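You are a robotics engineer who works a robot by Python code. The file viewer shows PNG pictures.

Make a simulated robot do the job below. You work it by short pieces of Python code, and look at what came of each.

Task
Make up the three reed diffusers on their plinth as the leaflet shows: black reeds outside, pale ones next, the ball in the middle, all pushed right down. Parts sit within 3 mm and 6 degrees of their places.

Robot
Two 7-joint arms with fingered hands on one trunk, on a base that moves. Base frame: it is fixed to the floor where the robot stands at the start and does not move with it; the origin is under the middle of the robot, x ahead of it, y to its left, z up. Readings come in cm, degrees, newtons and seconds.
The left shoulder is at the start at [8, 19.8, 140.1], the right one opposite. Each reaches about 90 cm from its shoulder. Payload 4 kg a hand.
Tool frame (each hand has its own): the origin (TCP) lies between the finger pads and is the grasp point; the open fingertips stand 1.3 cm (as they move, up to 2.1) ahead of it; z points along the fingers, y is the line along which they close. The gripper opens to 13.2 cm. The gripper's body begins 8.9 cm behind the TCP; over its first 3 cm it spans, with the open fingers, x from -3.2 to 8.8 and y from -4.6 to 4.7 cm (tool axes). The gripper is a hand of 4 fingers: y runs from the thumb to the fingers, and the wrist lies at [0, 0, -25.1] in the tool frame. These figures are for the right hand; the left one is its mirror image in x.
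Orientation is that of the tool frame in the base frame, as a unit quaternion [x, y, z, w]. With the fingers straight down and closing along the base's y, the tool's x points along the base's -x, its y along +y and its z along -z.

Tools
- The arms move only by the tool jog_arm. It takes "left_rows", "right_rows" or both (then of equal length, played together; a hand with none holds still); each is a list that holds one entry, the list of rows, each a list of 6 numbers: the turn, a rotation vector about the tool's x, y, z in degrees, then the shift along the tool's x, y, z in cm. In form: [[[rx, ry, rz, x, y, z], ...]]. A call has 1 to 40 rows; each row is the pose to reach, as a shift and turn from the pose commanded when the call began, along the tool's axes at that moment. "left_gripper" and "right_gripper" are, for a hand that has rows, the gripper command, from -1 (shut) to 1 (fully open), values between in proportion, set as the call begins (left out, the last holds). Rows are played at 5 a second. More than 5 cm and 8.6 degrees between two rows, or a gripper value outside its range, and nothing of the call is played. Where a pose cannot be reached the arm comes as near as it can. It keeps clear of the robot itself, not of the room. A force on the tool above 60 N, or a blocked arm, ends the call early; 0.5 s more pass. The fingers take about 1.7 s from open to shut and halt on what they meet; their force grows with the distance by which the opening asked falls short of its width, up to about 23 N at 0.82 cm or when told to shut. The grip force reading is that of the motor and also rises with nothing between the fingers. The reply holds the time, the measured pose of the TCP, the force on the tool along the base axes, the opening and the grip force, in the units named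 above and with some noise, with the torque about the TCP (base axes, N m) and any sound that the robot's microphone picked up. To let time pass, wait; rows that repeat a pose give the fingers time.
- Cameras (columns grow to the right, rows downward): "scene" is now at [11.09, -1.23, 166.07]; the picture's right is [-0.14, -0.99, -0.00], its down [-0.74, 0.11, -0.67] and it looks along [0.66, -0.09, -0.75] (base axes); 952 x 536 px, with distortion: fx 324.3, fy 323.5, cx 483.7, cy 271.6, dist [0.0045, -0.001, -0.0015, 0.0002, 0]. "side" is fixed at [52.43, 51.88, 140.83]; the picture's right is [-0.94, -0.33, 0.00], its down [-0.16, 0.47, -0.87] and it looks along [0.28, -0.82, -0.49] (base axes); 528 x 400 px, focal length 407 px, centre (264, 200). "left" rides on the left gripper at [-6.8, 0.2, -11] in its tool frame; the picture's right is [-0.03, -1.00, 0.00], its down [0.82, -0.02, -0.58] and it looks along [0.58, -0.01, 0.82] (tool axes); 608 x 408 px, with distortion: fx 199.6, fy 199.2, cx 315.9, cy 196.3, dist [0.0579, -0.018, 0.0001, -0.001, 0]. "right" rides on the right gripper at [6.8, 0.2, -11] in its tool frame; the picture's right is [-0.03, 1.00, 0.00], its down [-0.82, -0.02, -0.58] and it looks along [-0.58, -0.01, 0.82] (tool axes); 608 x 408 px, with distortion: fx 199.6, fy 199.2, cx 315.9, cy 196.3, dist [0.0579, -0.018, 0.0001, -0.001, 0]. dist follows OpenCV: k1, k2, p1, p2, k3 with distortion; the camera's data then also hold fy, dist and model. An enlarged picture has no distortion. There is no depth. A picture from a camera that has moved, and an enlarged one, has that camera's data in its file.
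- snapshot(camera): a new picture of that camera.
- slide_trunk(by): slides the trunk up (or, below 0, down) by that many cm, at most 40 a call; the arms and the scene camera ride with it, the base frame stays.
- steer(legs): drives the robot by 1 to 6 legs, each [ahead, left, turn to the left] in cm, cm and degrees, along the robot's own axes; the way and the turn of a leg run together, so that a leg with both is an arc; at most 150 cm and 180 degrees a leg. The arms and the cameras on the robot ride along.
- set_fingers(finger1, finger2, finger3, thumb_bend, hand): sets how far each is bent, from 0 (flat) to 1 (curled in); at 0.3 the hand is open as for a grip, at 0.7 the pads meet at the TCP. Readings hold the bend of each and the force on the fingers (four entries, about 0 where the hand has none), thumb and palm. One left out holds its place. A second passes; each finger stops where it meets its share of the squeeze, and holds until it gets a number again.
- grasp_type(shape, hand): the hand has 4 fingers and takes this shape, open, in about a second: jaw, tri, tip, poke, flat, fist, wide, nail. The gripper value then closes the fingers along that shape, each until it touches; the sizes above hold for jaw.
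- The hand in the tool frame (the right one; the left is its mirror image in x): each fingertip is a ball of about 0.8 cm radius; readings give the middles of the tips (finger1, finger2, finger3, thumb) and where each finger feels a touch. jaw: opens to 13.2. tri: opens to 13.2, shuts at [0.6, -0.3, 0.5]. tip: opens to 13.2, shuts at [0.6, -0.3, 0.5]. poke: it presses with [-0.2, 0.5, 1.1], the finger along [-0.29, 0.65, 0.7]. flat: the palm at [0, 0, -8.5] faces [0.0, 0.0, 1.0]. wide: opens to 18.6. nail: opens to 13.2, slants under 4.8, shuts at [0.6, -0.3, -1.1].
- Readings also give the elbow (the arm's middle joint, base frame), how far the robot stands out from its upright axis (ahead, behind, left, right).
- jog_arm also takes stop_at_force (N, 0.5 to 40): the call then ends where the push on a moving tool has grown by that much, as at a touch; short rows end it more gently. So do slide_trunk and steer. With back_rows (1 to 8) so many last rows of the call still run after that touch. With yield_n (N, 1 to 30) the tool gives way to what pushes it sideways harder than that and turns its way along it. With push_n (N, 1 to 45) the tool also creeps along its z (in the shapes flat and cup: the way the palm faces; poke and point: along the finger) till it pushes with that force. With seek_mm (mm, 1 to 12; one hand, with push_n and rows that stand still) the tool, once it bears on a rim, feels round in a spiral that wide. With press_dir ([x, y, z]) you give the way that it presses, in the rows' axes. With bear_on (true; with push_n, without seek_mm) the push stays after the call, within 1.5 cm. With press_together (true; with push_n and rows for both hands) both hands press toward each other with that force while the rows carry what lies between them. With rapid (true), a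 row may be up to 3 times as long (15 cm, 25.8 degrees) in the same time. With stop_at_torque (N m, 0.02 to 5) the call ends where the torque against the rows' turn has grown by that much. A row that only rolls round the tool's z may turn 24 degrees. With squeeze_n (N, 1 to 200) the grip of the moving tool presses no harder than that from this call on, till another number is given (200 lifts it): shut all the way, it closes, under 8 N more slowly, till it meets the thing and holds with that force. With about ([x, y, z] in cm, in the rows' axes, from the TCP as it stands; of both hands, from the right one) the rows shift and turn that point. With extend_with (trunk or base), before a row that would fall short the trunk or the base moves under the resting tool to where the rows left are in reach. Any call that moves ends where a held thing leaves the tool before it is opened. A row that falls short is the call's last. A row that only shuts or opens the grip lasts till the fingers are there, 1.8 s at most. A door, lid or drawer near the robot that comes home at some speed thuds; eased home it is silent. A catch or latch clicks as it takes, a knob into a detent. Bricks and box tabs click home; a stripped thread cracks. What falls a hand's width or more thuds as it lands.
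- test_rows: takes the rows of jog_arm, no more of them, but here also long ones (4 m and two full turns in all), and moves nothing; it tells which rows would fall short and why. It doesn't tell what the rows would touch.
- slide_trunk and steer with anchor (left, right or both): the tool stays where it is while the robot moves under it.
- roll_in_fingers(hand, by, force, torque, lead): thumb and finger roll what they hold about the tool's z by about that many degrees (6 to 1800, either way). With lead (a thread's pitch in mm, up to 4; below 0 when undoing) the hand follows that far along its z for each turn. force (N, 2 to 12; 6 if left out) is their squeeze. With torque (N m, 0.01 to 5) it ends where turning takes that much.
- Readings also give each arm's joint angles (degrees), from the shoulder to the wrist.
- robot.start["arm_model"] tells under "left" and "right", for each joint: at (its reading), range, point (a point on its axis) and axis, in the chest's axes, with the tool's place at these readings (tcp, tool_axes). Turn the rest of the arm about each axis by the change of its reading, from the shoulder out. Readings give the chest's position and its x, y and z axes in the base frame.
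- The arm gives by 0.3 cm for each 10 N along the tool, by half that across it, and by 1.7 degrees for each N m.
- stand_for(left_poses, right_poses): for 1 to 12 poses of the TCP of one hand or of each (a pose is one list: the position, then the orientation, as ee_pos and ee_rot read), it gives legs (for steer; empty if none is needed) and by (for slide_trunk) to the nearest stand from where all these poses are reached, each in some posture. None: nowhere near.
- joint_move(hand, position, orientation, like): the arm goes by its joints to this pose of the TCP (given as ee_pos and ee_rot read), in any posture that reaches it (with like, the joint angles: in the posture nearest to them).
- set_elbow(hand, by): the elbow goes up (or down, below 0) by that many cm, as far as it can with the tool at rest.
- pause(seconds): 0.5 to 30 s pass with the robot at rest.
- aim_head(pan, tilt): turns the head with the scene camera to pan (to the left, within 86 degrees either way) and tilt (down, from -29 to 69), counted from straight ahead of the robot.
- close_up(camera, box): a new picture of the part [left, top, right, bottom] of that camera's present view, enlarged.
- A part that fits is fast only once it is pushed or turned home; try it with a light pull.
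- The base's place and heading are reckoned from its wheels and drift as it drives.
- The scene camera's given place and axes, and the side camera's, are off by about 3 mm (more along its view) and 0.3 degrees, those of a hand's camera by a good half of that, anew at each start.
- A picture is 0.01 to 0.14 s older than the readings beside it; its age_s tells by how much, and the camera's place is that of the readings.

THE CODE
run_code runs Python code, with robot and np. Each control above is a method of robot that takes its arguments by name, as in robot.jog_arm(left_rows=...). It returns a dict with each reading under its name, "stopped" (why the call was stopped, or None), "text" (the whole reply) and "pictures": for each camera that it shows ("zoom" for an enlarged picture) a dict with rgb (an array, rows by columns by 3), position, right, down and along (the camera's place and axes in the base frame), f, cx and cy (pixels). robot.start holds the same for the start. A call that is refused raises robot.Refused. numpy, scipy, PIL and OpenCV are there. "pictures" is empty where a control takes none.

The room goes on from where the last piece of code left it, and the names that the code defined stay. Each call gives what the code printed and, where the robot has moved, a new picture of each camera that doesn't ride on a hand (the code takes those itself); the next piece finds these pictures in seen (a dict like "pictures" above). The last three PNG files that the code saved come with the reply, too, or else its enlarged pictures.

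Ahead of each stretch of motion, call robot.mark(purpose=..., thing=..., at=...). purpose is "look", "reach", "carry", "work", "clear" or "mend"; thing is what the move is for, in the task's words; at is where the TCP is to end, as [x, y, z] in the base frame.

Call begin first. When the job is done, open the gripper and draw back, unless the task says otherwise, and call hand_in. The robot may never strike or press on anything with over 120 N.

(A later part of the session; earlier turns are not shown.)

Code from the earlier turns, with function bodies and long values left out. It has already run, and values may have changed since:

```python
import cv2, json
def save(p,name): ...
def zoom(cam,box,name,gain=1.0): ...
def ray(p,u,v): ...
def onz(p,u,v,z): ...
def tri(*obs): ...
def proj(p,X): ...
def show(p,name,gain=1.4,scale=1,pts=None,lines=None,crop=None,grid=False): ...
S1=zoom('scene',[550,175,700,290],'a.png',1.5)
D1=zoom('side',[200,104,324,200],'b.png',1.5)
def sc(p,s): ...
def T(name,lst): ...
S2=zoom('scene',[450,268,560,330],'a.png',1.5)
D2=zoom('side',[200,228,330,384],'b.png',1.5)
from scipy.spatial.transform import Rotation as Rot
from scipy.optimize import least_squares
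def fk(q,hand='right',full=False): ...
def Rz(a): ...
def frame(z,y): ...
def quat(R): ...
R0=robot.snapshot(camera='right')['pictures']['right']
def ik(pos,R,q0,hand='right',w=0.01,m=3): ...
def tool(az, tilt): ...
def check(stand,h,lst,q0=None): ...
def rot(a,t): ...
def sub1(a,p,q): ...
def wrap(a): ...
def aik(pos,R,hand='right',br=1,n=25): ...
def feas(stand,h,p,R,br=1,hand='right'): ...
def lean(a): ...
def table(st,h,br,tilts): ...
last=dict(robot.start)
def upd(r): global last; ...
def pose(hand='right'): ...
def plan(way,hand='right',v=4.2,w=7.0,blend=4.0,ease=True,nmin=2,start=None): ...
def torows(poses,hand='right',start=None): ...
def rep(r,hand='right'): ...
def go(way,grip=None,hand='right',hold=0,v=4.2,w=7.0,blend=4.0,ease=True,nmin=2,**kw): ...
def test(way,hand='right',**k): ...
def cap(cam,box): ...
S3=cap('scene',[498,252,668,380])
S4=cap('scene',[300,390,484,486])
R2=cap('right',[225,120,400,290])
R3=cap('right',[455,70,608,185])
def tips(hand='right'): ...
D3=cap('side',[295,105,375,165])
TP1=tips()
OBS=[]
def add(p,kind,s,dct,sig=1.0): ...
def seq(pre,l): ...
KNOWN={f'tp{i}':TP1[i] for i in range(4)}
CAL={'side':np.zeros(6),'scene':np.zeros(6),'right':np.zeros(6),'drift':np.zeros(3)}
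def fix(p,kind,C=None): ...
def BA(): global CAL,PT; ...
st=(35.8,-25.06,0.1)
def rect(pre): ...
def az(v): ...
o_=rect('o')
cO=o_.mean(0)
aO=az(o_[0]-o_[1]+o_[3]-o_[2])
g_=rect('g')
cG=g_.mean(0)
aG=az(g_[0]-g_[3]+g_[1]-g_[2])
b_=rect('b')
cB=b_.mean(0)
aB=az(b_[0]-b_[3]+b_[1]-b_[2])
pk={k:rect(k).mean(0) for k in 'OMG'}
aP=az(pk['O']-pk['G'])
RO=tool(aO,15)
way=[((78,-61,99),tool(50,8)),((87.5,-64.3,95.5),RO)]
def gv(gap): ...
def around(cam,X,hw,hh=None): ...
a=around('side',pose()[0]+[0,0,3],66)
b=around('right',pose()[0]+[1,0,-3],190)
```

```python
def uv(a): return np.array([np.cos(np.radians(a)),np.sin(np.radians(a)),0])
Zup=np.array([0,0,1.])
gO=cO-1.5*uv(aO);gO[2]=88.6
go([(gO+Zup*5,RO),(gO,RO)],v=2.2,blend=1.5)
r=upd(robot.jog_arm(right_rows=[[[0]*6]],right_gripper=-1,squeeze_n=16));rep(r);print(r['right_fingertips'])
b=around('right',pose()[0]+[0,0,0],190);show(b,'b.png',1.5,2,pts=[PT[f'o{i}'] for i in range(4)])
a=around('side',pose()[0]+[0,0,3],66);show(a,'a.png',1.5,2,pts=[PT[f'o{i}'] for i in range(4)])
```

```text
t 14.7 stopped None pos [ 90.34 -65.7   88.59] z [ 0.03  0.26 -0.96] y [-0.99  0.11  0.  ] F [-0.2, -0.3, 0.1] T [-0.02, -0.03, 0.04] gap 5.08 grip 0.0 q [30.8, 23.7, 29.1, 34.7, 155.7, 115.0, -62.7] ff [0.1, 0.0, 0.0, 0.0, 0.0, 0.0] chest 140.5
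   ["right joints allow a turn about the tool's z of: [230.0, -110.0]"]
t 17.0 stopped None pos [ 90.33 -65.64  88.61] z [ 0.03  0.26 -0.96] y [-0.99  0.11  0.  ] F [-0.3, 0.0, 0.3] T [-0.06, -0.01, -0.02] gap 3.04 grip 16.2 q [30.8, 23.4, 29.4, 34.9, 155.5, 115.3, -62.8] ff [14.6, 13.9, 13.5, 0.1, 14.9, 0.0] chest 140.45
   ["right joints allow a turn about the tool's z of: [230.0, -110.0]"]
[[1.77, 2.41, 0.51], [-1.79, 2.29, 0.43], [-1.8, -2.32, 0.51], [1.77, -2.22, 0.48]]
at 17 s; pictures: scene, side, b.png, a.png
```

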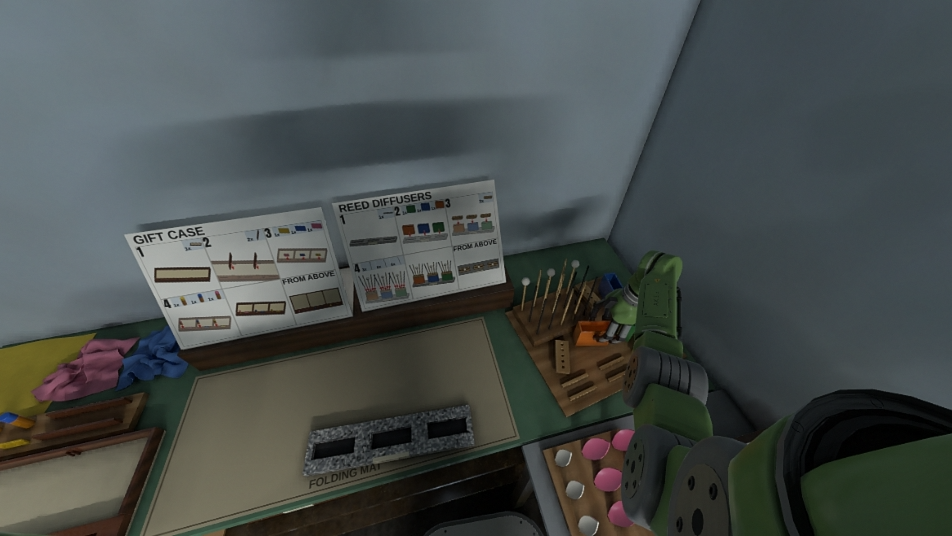

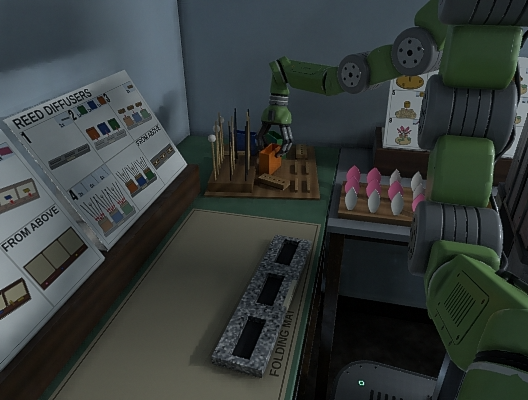

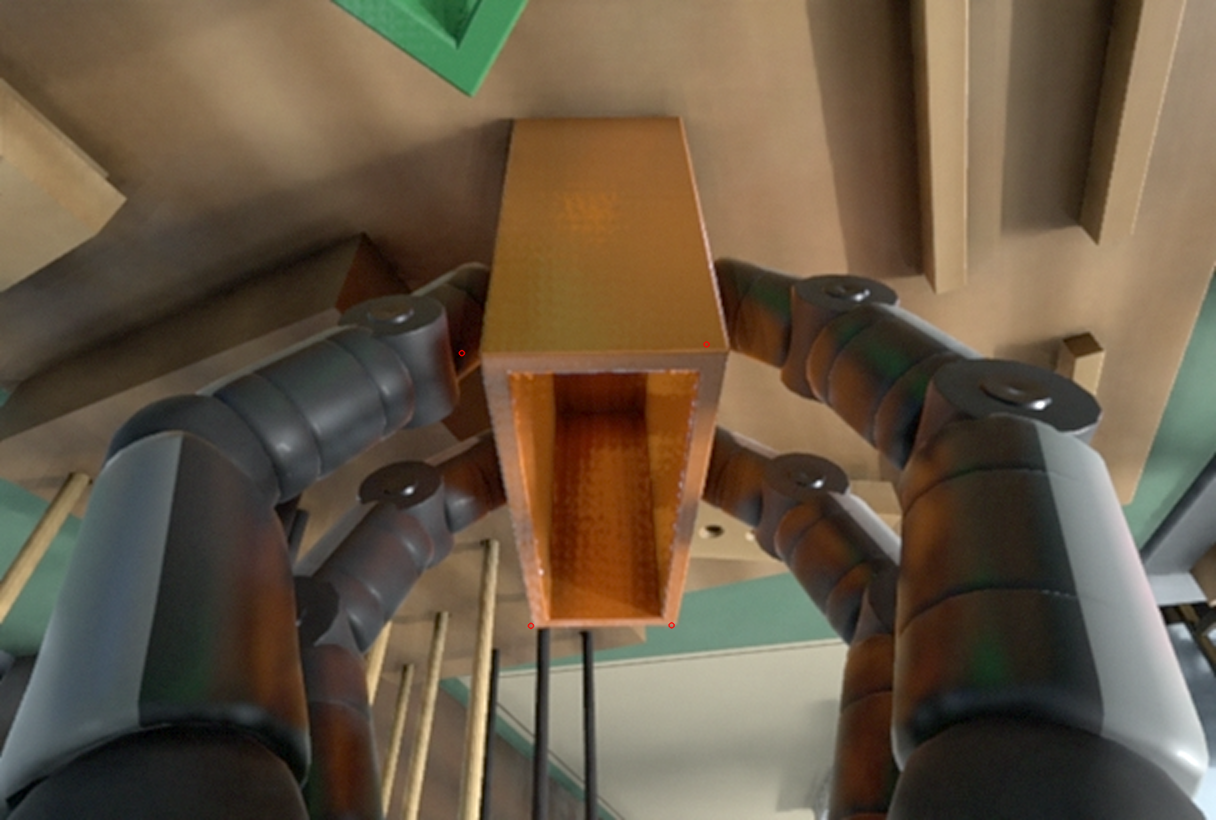

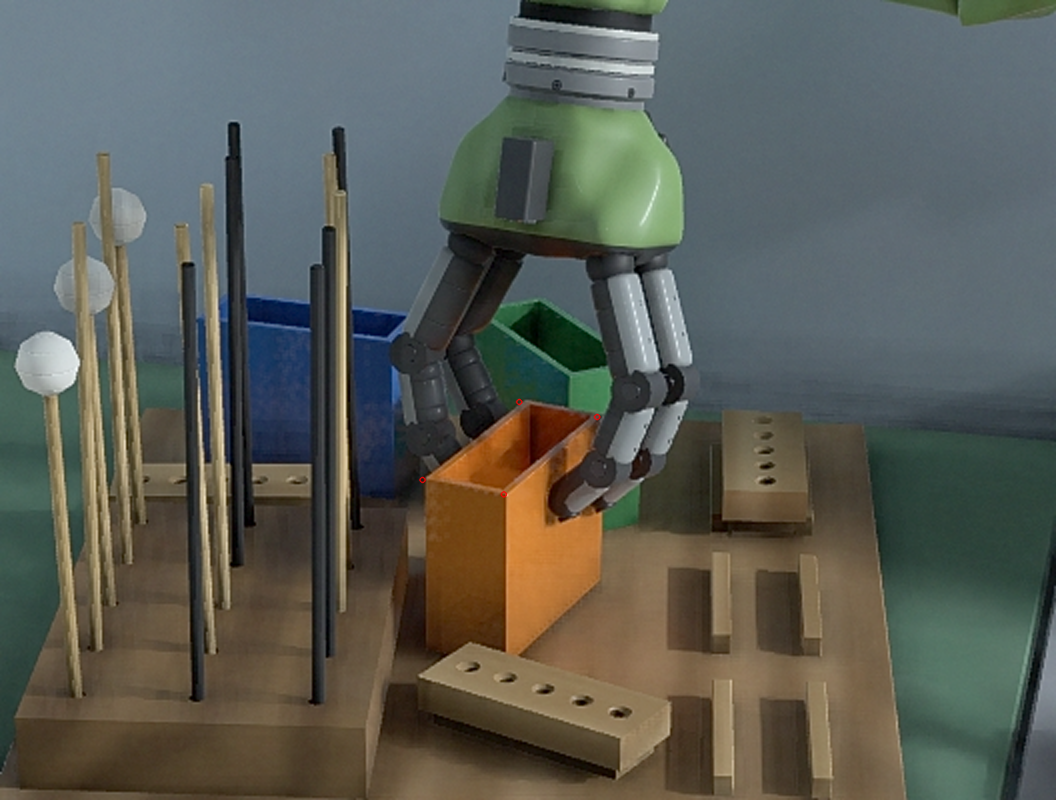

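```python
def boxpts(L,W,H):
    # origin: middle of the top; x along the length (away from the hand camera), y left, z up
    return {f'{a}{b}{c}':np.array([sx*L/2,sy*W/2,-sz*H]) for a,sx in (('n',-1),('f',1)) for b,sy in (('l',1),('r',-1)) for c,sz in (('t',0),('b',1))}
def fitbox(obs,c0,a0,dims,free=False):
    def f(x):
        M=boxpts(*(x[6:9] if free else dims));R=Rz(a0)@Rot.from_rotvec(np.radians(x[3:6])).as_matrix();res=[]
        for p,s_,dct in obs:
            for k,(U,V) in dct.items(): res+=list(proj(p,x[:3]+R@M[k])[0]-[(U+.5)/s_-.5,(V+.5)/s_-.5])
        return np.array(res)
    s=least_squares(f,np.r_[c0,0,0,0,dims if free else []]);x=s.x
    print('fit',x,'rms',np.sqrt(np.mean(s.fun**2)).round(2));return x[:3],Rz(a0)@Rot.from_rotvec(np.radians(x[3:6])).as_matrix()
obs=[(b,2,{'nrt':(481,355),'nlt':(728,351),'flt':(680,624),'frt':(533,627),'nrb':(514,119),'nlb':(681,117)}),(a,2,{'frt':(426,481),'flt':(506,495),'nlt':(602,416),'nrt':(524,402),'nlb':(601,580)})]
fitbox(obs,cO,aO,(9.2,3.55,7.5),True)
BD=(9.2,3.55,7.5)
c,Rb=fitbox(obs,cO,aO,BD)
def inhand(c,Rb):
    p,R=pose();return R.T@(c-p),R.T@Rb
def tcp_for(H,c,Rb):
    R=Rb@H[1].T;return c-R@H[0],R
H=inhand(c,Rb);print(H[0])
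ZB=82.78+7.5
pt,Rt=tcp_for(H,np.array([*pk['O'][:2],ZB]),Rz(aP));print(pt,Rt[:,2])
p,R=pose()
way=[(p+[-0.6,0,5],R),((80,-58,95),R),((73,-25,95),Rt),(pt+Zup*5.5,Rt),(pt+Zup*2,Rt)]
test(way,blend=3)
```

```text
fit [ 90.55 -64.04  90.36  -0.27   0.12  -0.9    9.2    3.59   7.45] rms 0.59
fit [ 90.55 -64.04  90.37  -0.25   0.09  -0.89] rms 0.67
[-2.02 -0.05 -1.28]
[71.77  3.03 88.51] [-0.02  0.26 -0.96]
22 every row is in reach
right fingertips at the last pose, as now bent (base frame): [[69.8, 1.3, 89.3], [69.7, 4.8, 90.2], [74.3, 4.9, 90.2], [74.4, 1.5, 89.3]]
at 17 s; pictures: scene, side
```

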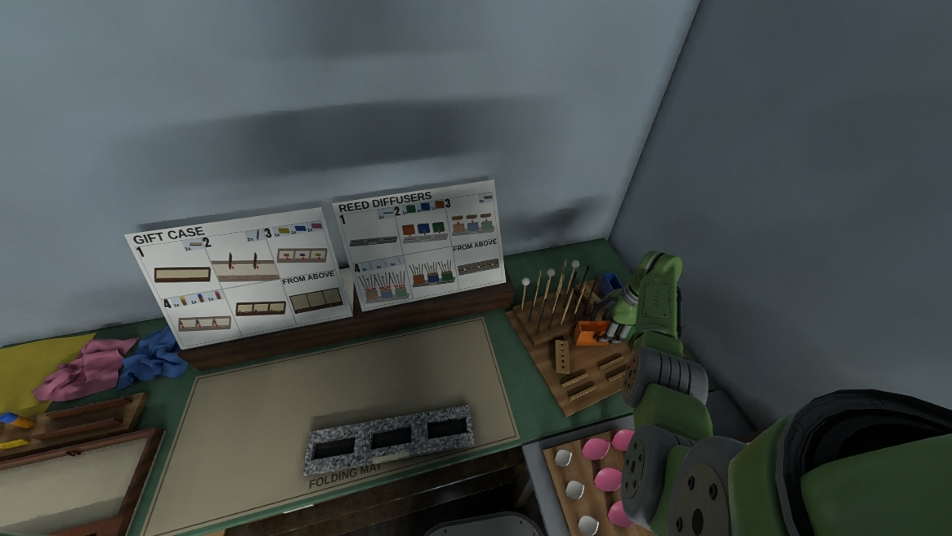

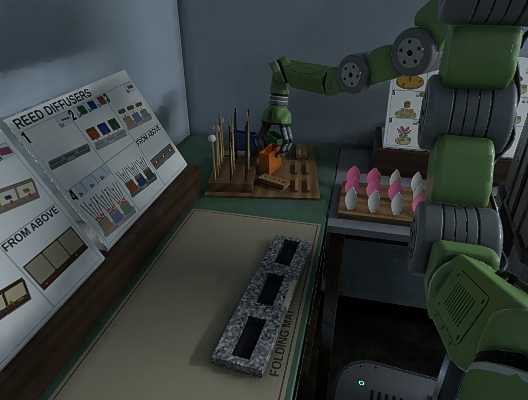

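```python
robot.mark(purpose='carry',thing='orange bottle into the left pocket of the plinth',at=[round(float(x),1) for x in pt])
go(way,blend=3)
def held(H):
    p,R=pose();return p+R@H[0],R@H[1]
def boxlines(c,R,dims,which='all'):
    M={k:c+R@v for k,v in boxpts(*dims).items()};L=[]
    for z in ('tb' if which=='all' else which):
        L+=[(M[a+z],M[b+z]) for a,b in (('nl','nr'),('nr','fr'),('fr','fl'),('fl','nl'))]
    return L
def corners(c,R,dims): return np.array([c+R@v for v in boxpts(*dims).values()])
def look3(X,pts,hw=(44,80,150),gain=1.6,lines=None):
    global a,b,c3
    a=around('side',X,hw[0]);show(a,'a.png',gain,2,pts=pts,lines=lines)
    c3=around('scene',X,hw[1]);show(c3,'c.png',gain,2,pts=pts,lines=lines,crop=(200,60,752,477))
    b=around('right',X,hw[2]);show(b,'b.png',gain,2,pts=pts,lines=lines)
hc,hR=held(H);print(hc,az(hR[:,0]),hR[:,2])
look3(pk['O']+[0,0,2],np.vstack([corners(hc,hR,BD),rect('O')]),hw=(60,80,120))
```

```text
t 21.9 stopped None pos [72.08  2.84 90.55] z [-0.01  0.26 -0.97] y [-1.   -0.03  0.01] F [-0.4, 0.5, -2.5] T [-0.01, -0.02, 0.02] gap 3.03 grip 16.6 q [-56.0, 18.3, 24.4, 54.4, 157.2, 102.5, 22.4] ff [14.4, 13.7, 13.4, 0.0, 14.6, 0.0] chest 140.58
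   ["right joints allow a turn about the tool's z of: [150.0, -190.0]"]
[72.09  4.46 92.31] 90.82878060876932 [-0.  0.  1.]
at 22 s; pictures: scene, side, a.png, c.png, b.png
```

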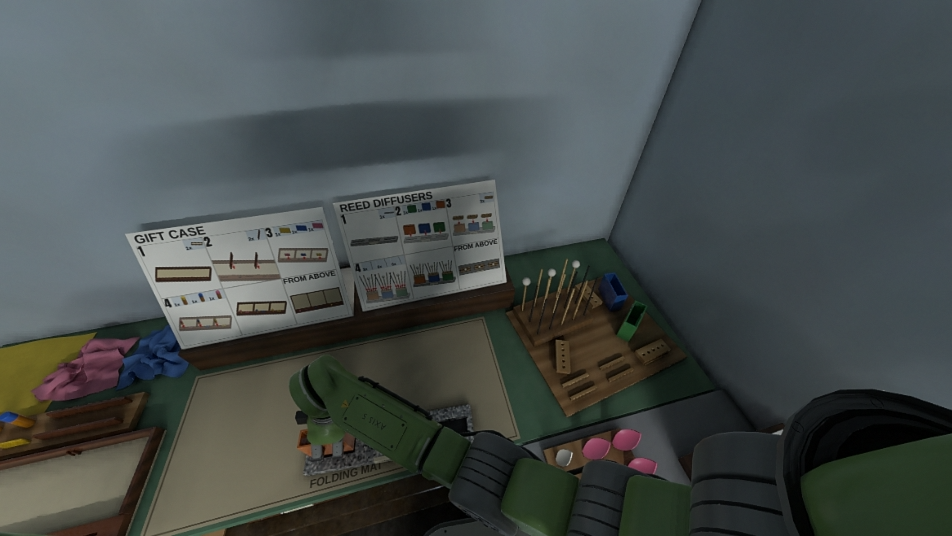

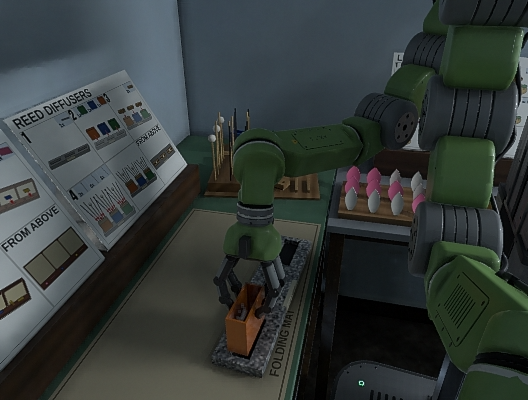

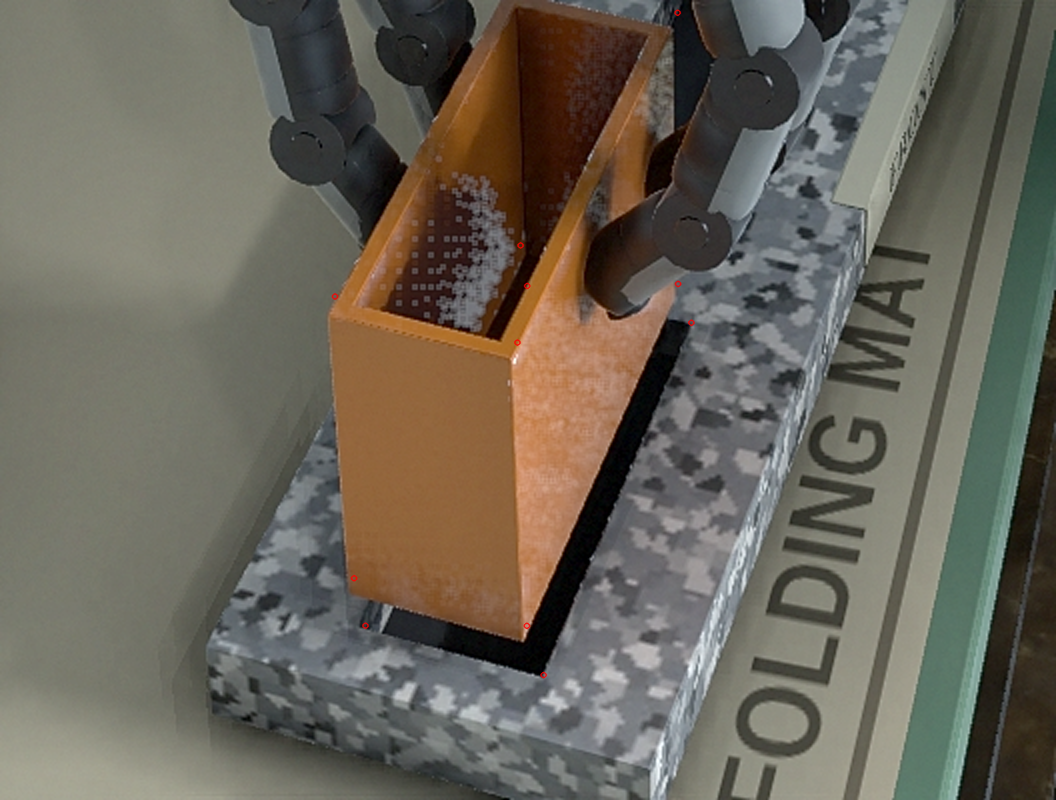

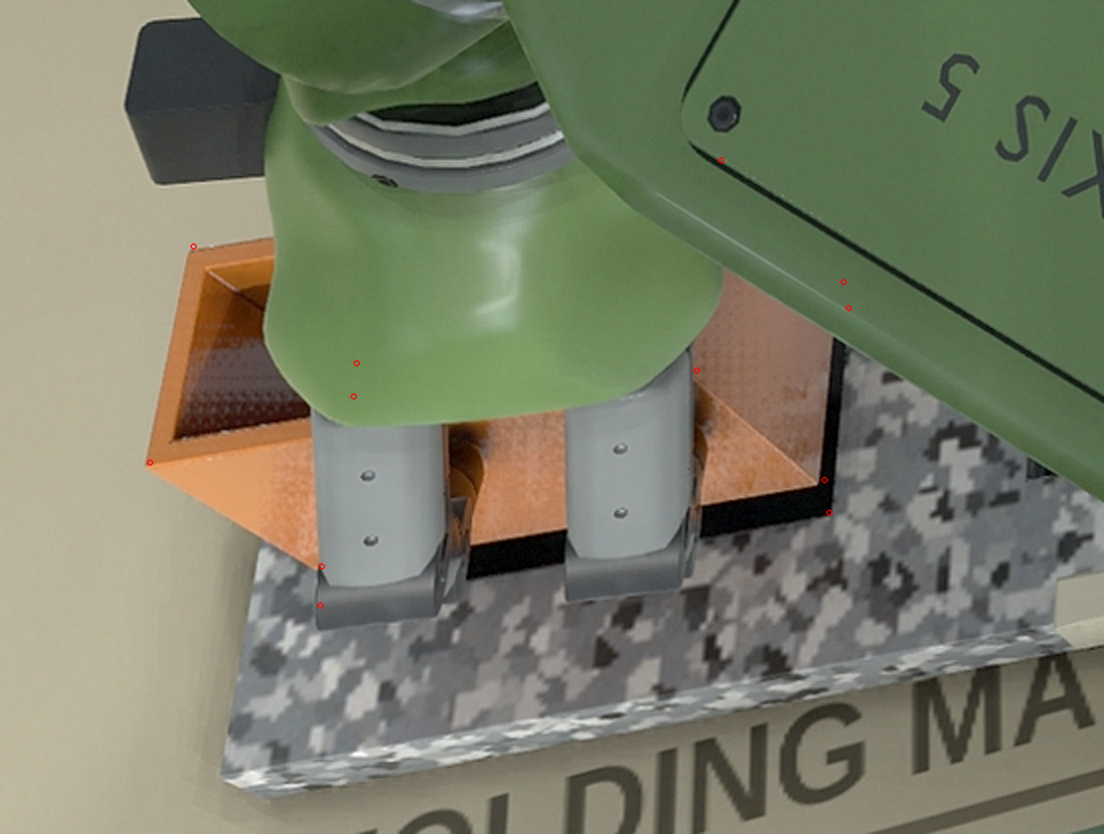

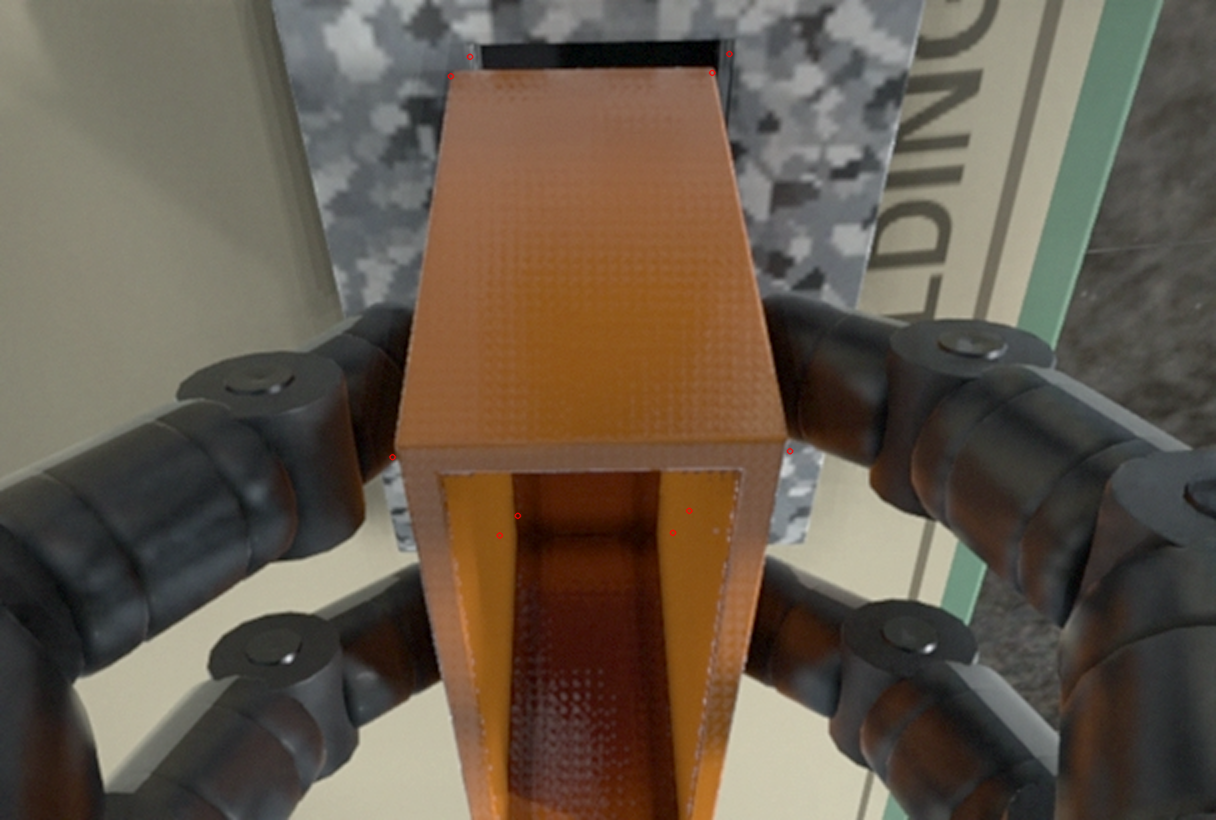

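```python
def cr(U,V): return (U+400,V+120)
obs=[(a,2,{'frt':(330,310),'flt':(512,358),'nlt':(672,28),'frb':(350,594),'flb':(523,641)}),(c3,2,{'frt':cr(192,251),'flt':cr(148,464),'nlb':cr(818,486)})]
c,Rb=fitbox(obs,hc,aP,BD)
ob=[(b,2,{'nrt':(398,446),'nlt':(787,440),'nrb':(453,71),'nlb':(713,68)})]
c2,Rb2=fitbox(ob,hc,aP,BD)
print('bottom mid',c-7.5*Rb[:,2],c2-7.5*Rb2[:,2])
bb=sc(b,2);print('pocket by hand cam',onz(*bb(470,44),83.92),onz(*bb(732,40),83.92),PT['O1'],PT['O2'])
zb=(c-7.5*Rb[:,2])[2];print('bottle end by hand cam',onz(*bb(453,71),zb),onz(*bb(713,68),zb))
p,R=pose();print('cam in tool',R.T@(b['position']-p),R.T@b['along'],b['age_s'])
for i in range(3):
    q=robot.snapshot(camera='right')['pictures']['right'];print(q['position'],np.round(q['along'],4).tolist())
```

```text
fit [72.13  4.6  92.03  0.28 -0.1  -0.41] rms 0.38
fit [72.07  4.53 92.07  0.07  0.54 -0.34] rms 0.21
bottom mid [72.09  4.62 84.53] [72.06  4.46 84.57]
pocket by hand cam [73.71 -0.19 83.92] [70.02 -0.25 83.92] [73.74  0.01 83.85] [70.04 -0.07 83.94]
bottle end by hand cam [73.92 -0.08 84.53] [70.33 -0.13 84.53]
cam in tool [  6.71   0.08 -10.68] [-0.58 -0.01  0.82] 0.032
[72.38 -6.54 99.19] [-0.0163, 0.7685, -0.6398]
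[72.38 -6.54 99.19] [-0.0163, 0.7685, -0.6398]
[72.38 -6.54 99.19] [-0.0163, 0.7685, -0.6398]
at 22 s; pictures: none, as the robot has not moved
```

```python
def camR(p):
    Rc=np.stack([p['right'],p['down'],p['along']],1).astype(float);U,_,Vt=np.linalg.svd(Rc);return U@Vt
ps_=np.array(robot.start['right_ee_pos']);Rs_=Rot.from_quat(robot.start['right_ee_rot']).as_matrix()
MP=Rs_.T@(R0['position']-ps_);MR=Rs_.T@camR(R0);print(MP,MR)
def now():
    q=robot.snapshot(camera='right')['pictures']['right'];R=camR(q)@MR.T;p=q['position']-R@MP
    last['right_ee_pos']=p.tolist();last['right_ee_rot']=quat(R);return p,R
p,R=now();print(p,R[:,2])
H=inhand(c,Rb)
go([(p+[-0.29,0,-0.35],Rz(0.4)@R)],nmin=3,hold=1)
print(now()[0]);hc,hR=held(H);print(hc-7.5*hR[:,2],az(hR[:,0]))
a=around('side',pk['O'],50);show(a,'a.png',1.6,2,pts=np.vstack([corners(hc,hR,BD),rect('O')]))
b=around('right',pk['O']+[0,-4.7,0.3],52);show(b,'b.png',1.6,1,pts=np.vstack([corners(hc,hR,BD),rect('O')]))
```

```text
[  6.77   0.06 -11.02] [[-0.03 -0.82 -0.58]
 [ 1.   -0.02 -0.01]
 [-0.   -0.58  0.82]]
[72.06  2.85 90.3 ] [-0.02  0.26 -0.97]
t 23.6 stopped None pos [71.87  2.96 89.92] z [-0.02  0.26 -0.97] y [-1.   -0.04  0.01] F [-0.5, -0.3, -0.9] T [-0.06, -0.02, -0.03] gap 3.03 grip 15.8 q [-56.2, 18.6, 23.7, 53.9, 157.7, 101.5, 22.5] ff [14.4, 13.6, 13.4, 0.0, 14.7, 0.0] chest 140.57
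   ["right joints allow a turn about the tool's z of: [150.0, -200.0]"]
[71.91  2.93 89.87]
[71.93  4.69 84.09] 91.19887436354131
at 24 s; pictures: scene, side, a.png, b.png
```

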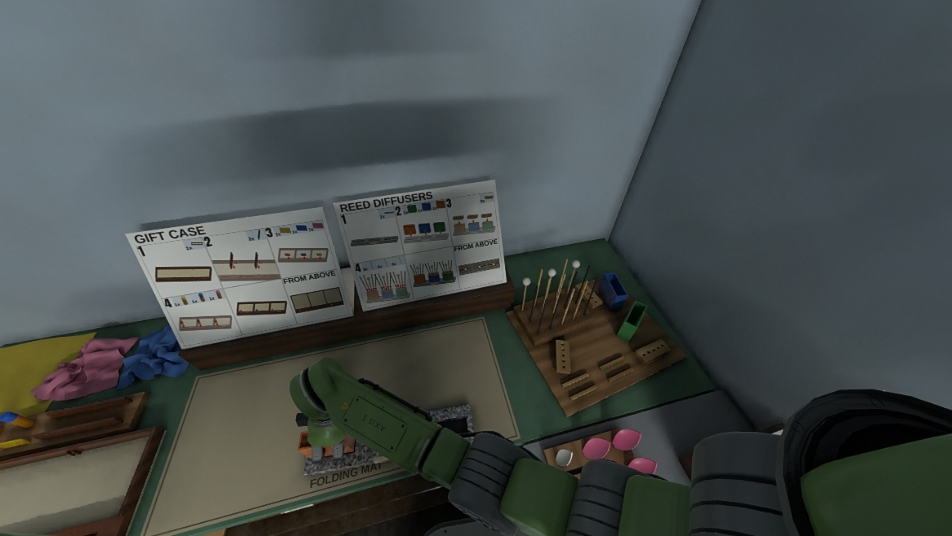

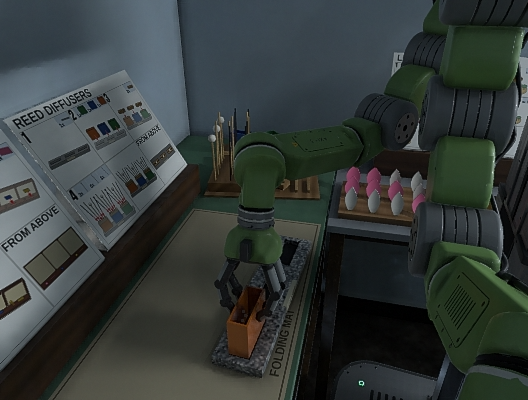

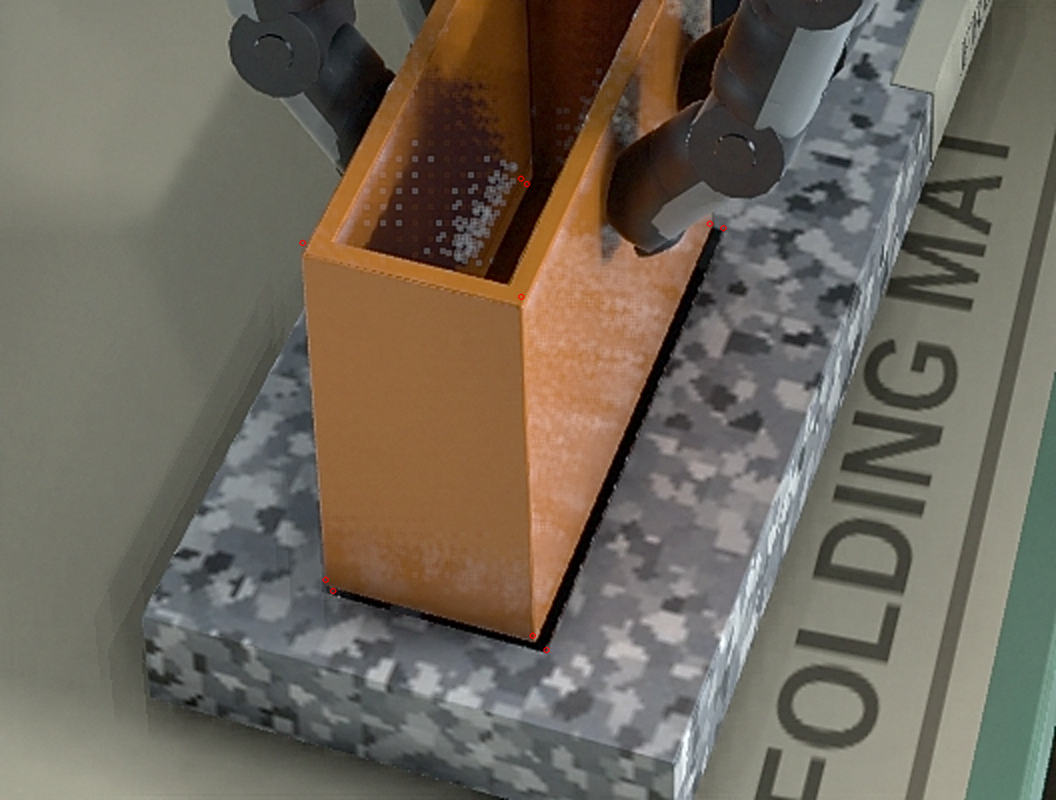

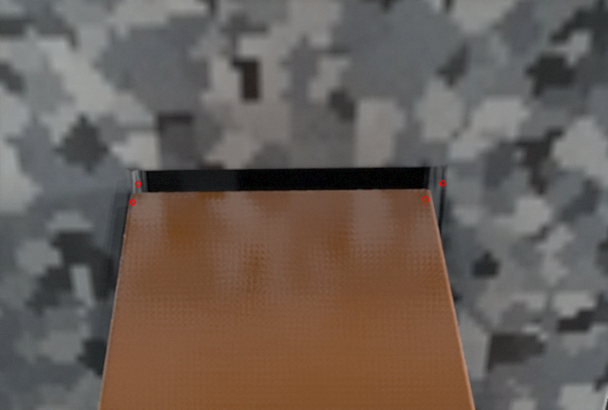

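```python
p,R=now()
r=go([(p+[-0.17,-0.05,0],R),(p+[-0.17,-0.05,-1.6],R)],v=0.25,blend=0.05,ease=False,stop_at_force=7)
print(now()[0]);hc,hR=held(H);print(hc-7.5*hR[:,2],az(hR[:,0]))
a=around('side',pk['O']+[0,0,2],60);show(a,'a.png',1.6,2,pts=np.vstack([corners(np.array([*pk['O'][:2],ZB]),Rz(aP),BD)[::2],rect('O')]))
```

```text
t 25.2 stopped stopped in row 5 (right hand): the force on the tool changed by as much as was asked; the commanded pose now lies on the row's line, as far along as the tool got pos [71.65  2.88 89.58] z [-0.02  0.26 -0.97] y [-1.   -0.04  0.01] F [-0.1, 0.6, 0.7] T [0.03, 0.04, -0.02] gap 3.07 grip 15.8 q [-56.5, 18.2, 23.7, 54.2, 157.8, 101.3, 22.8] ff [15.8, 15.3, 15.3, 0.0, 15.7, 0.1] chest 140.57
   ["right joints allow a turn about the tool's z of: [150.0, -190.0]", "stopped in row 5 (right hand): the force on the tool changed by as much as was asked; the commanded pose now lies on the row's line, as far along as the tool got"]
[71.6   2.86 89.74]
[71.62  4.62 83.96] 91.11872135100292
at 25 s; pictures: scene, side, a.png
```

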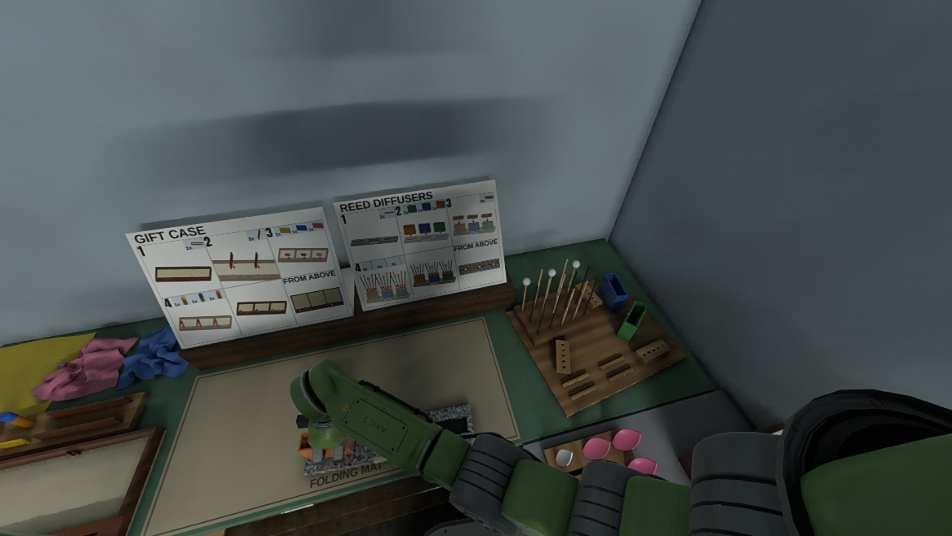

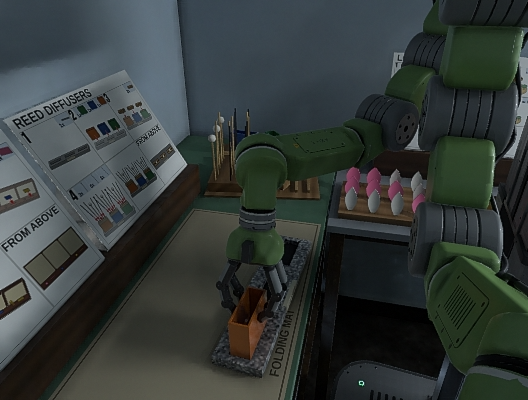

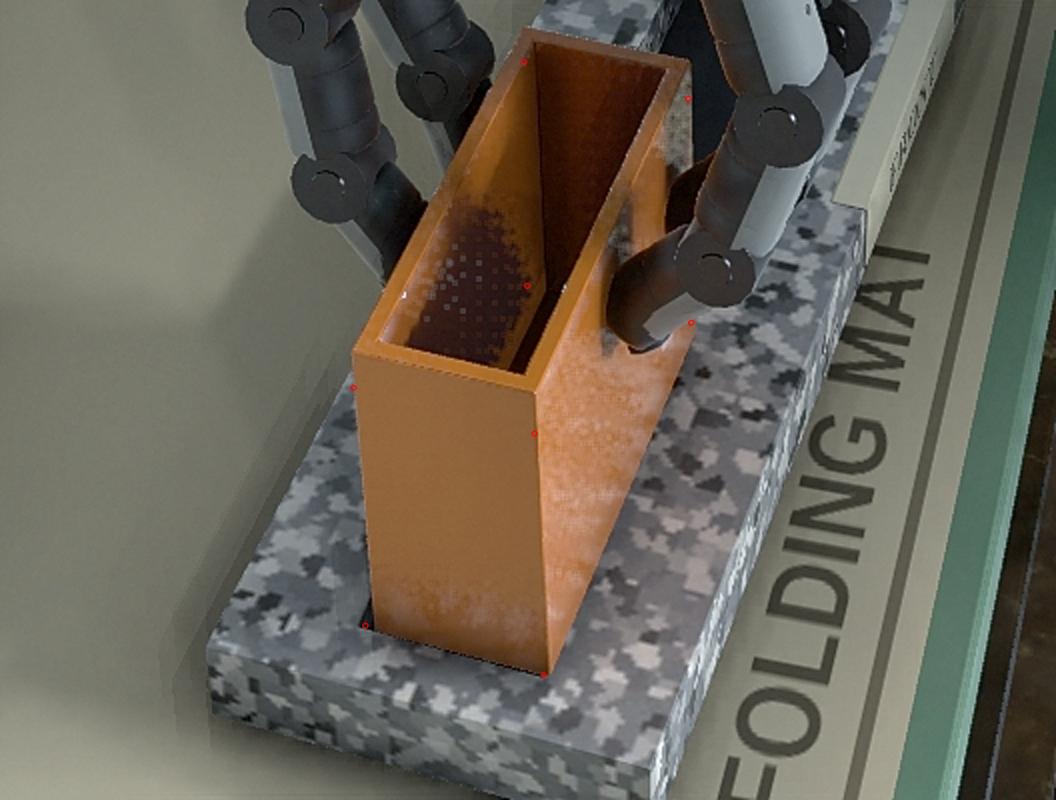

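```python
p,R=now()
robot.mark(purpose='mend',thing='orange bottle off the rim and into the left pocket',at=[71.8,2.9,88.5])
ps=[(p+[0.1,0,0.15],R),(p+[0.15,0,0.15],R)]+[(p+[0.15,0,-z],R) for z in np.arange(0.1,1.7,0.25)]
r=upd(robot.jog_arm(right_rows=torows(ps),stop_at_force=7));rep(r)
print(now()[0]);hc,hR=held(H);print(hc-7.5*hR[:,2],az(hR[:,0]))
a=around('side',pk['O']+[0,0,2],60);show(a,'a.png',1.6,2,pts=np.vstack([corners(np.array([*pk['O'][:2],ZB]),Rz(aP),BD)[::2],rect('O')]))
```

```text
t 26.9 stopped stopped in row 6 (right hand): the force on the tool changed by as much as was asked; the commanded pose now lies on the row's line, as far along as the tool got pos [71.89  3.01 89.48] z [-0.02  0.26 -0.97] y [-1.   -0.04  0.01] F [-1.4, -0.1, -1.8] T [0.0, 0.04, 0.03] gap 3.07 grip 16.1 q [-56.2, 18.7, 23.3, 53.7, 158.0, 100.8, 22.7] ff [15.9, 15.6, 15.3, 0.0, 16.2, 0.0] chest 140.36
   ["right joints allow a turn about the tool's z of: [150.0, -190.0]", "stopped in row 6 (right hand): the force on the tool changed by as much as was asked; the commanded pose now lies on the row's line, as far along as the tool got"]
[71.81  2.91 89.56]
[71.82  4.66 83.78] 91.17199437731179
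at 27 s; pictures: scene, side, a.png
```

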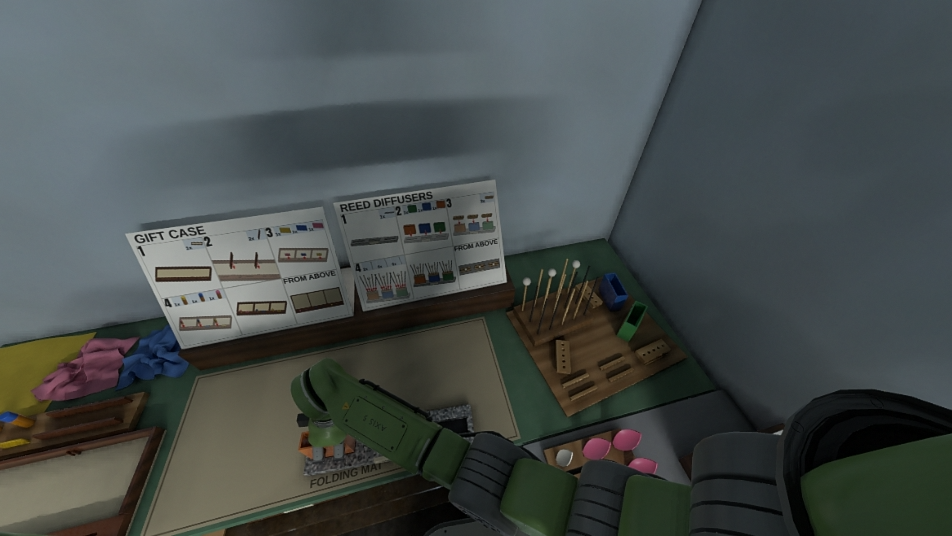

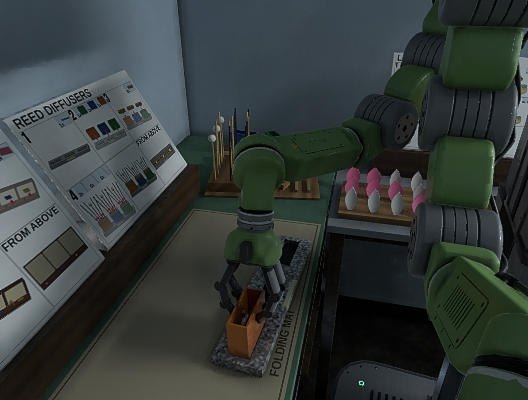

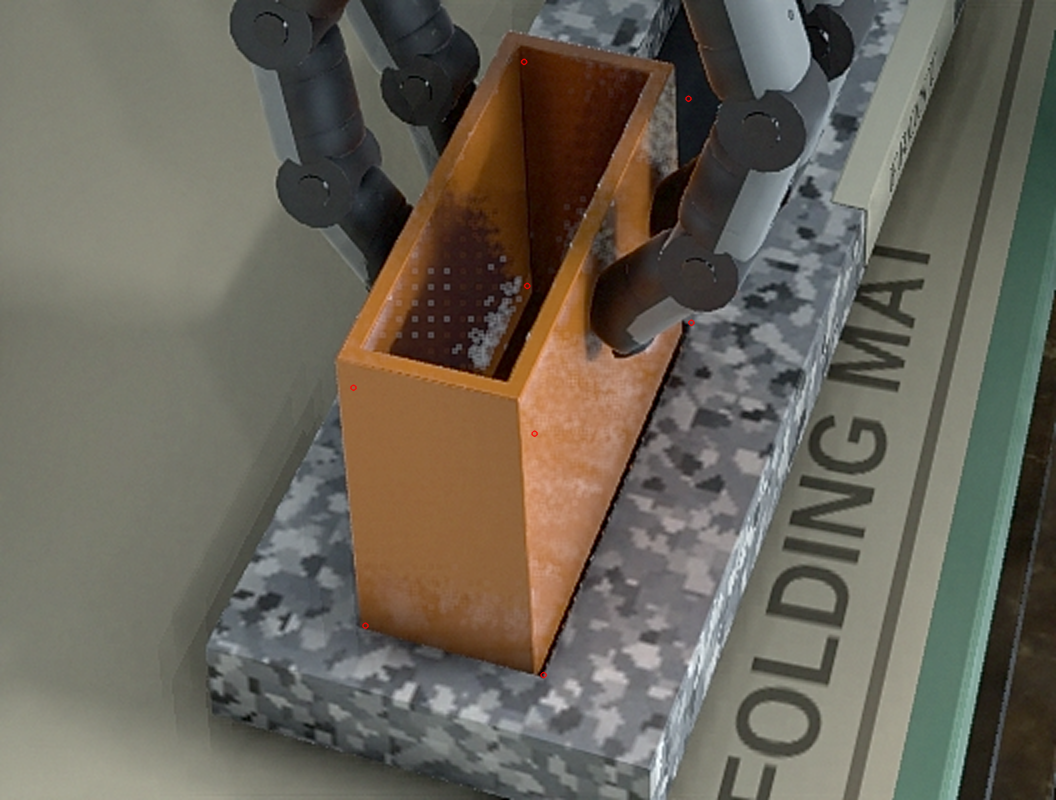

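```python
def seek(push=10,mm=3,dirw=(0,0,-1),n=3,**kw):
    p,R=now()
    r=upd(robot.jog_arm(right_rows=[[[0]*6]*n],push_n=push,seek_mm=mm,press_dir=[round(float(x),4) for x in R.T@np.array(dirw,float)],**kw));rep(r);return r
seek(10,3)
print(now()[0]);hc,hR=held(H);print(hc-7.5*hR[:,2],az(hR[:,0]))
a=around('side',pk['O']+[0,0,2],60);show(a,'a.png',1.6,2,pts=np.vstack([corners(np.array([*pk['O'][:2],ZB]),Rz(aP),BD)[::2],rect('O')]))
```

```text
t 44.4 stopped None pos [71.66  2.8  88.49] z [-0.01  0.26 -0.97] y [-1.   -0.04  0.  ] F [0.8, -7.7, 5.5] T [0.01, -0.02, 0.03] gap 2.98 grip 16.5 q [-56.5, 19.3, 21.6, 53.0, 159.0, 98.3, 23.9] ff [15.3, 15.4, 14.7, 0.0, 16.6, 0.1] chest 140.48
   ["right joints allow a turn about the tool's z of: [140.0, -200.0]", 'the right tool went since the first touch: [-0.12, 0.02, 0.0]']
[71.74  3.05 88.49]
[71.78  4.83 82.72] 91.01921191837774
at 44 s; pictures: scene, side, a.png
```

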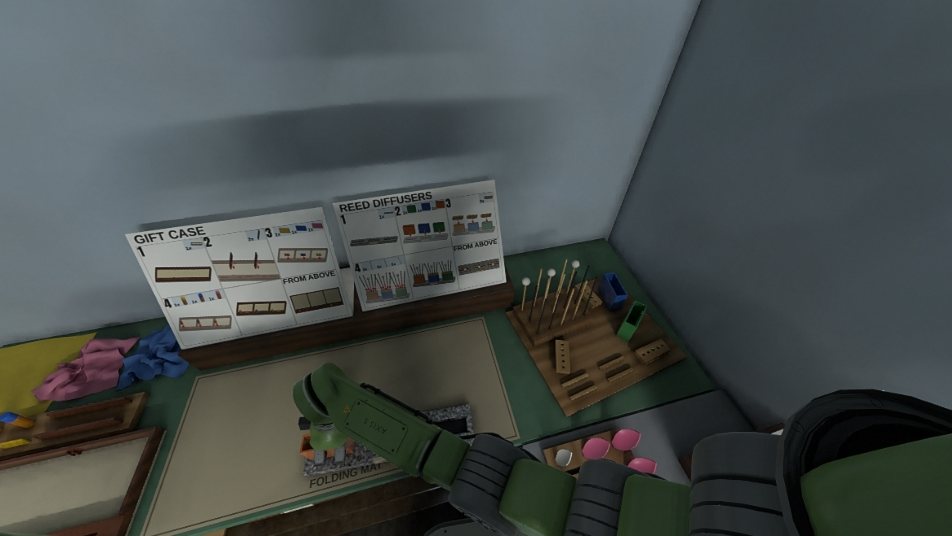

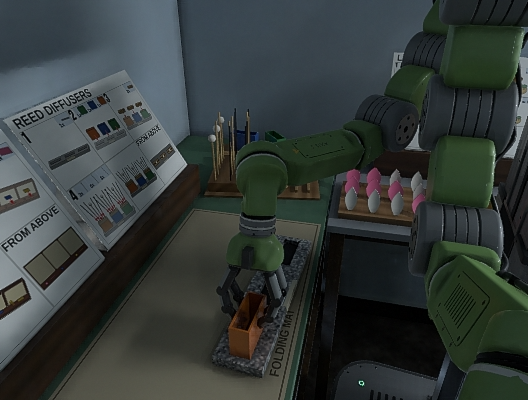

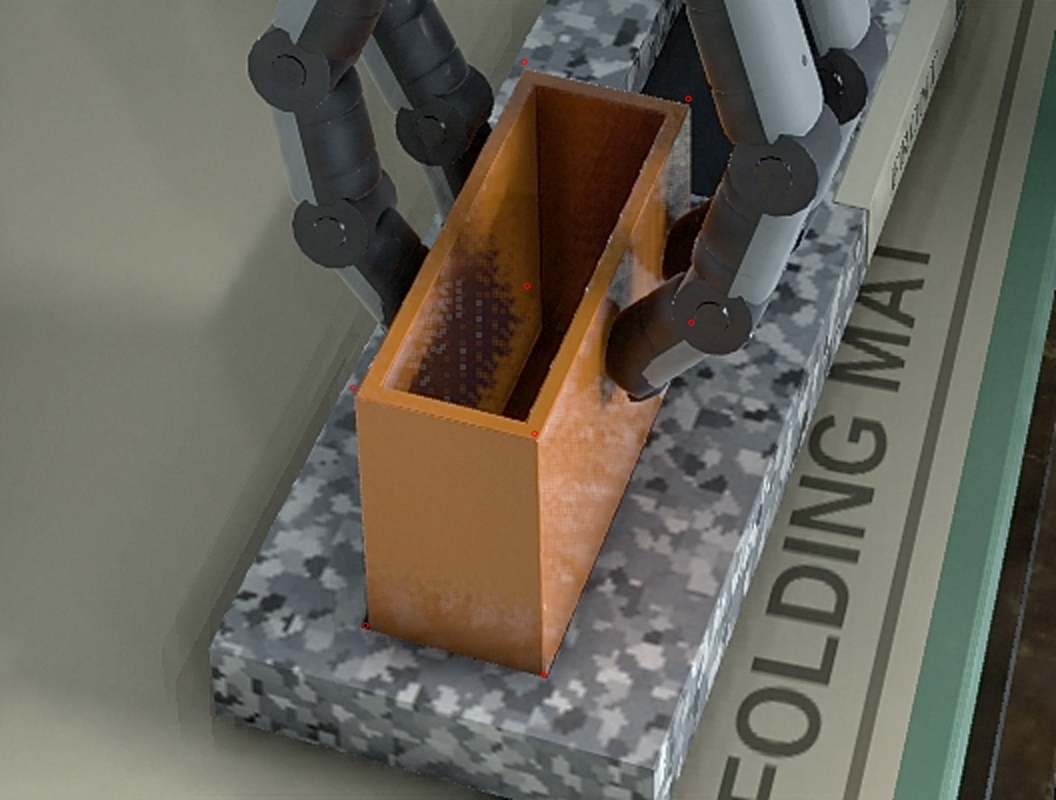

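```python
import re
def tipsat(row):
    t=robot.test_rows(right_rows=[[row]])['text'];l=[x for x in t.split('\n') if x.startswith('right fingertips')][0]
    return np.array(json.loads(l[l.index('[['):]))
def cmd():
    ft=np.array(last['right_fingertips']);A=[];B=[]
    for sft in ([0,0,0],[60.03,0,0],[0,60.05,0],[0,0,60.07],[-60.02,0,0],[0,-60.04,0],[0,0,-60.06]):
        B.append(tipsat([0,0,0,*sft]).mean(0));A.append(ft.mean(0)+sft)
    A=np.array(A);B=np.array(B);R=Rot.align_vectors(B-B.mean(0),A-A.mean(0))[0].as_matrix()
    return B.mean(0)-R@A.mean(0),R,np.abs((A-A.mean(0))@R.T-(B-B.mean(0))).max()
import time;t0=time.time();pc,Rc,e=cmd();print(time.time()-t0,pc,e,now()[0],np.degrees(Rot.from_matrix(Rc@now()[1].T).as_rotvec()))
RG=tool(aG,12);gG=cG.copy();gG[2]=88.6
p,R=now()
way=[(p+Zup*7,R),((76,-30,97),tool(45,12)),((84,-62,97),tool(-20,12)),(gG+Zup*7,RG),(gG,RG)]
test(way,blend=4)
```

```text
5.625216245651245 [71.61  3.17 88.29] 0.018924345414078995 [71.74  3.05 88.49] [-0.17  0.02  0.22]
27 every row is in reach
right fingertips at the last pose, as now bent (base frame): [[93.6, -73.6, 87.7], [96.1, -76.2, 88.5], [92.9, -79.5, 88.5], [90.4, -76.9, 87.7]]
at 44 s; pictures: scene, side
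```

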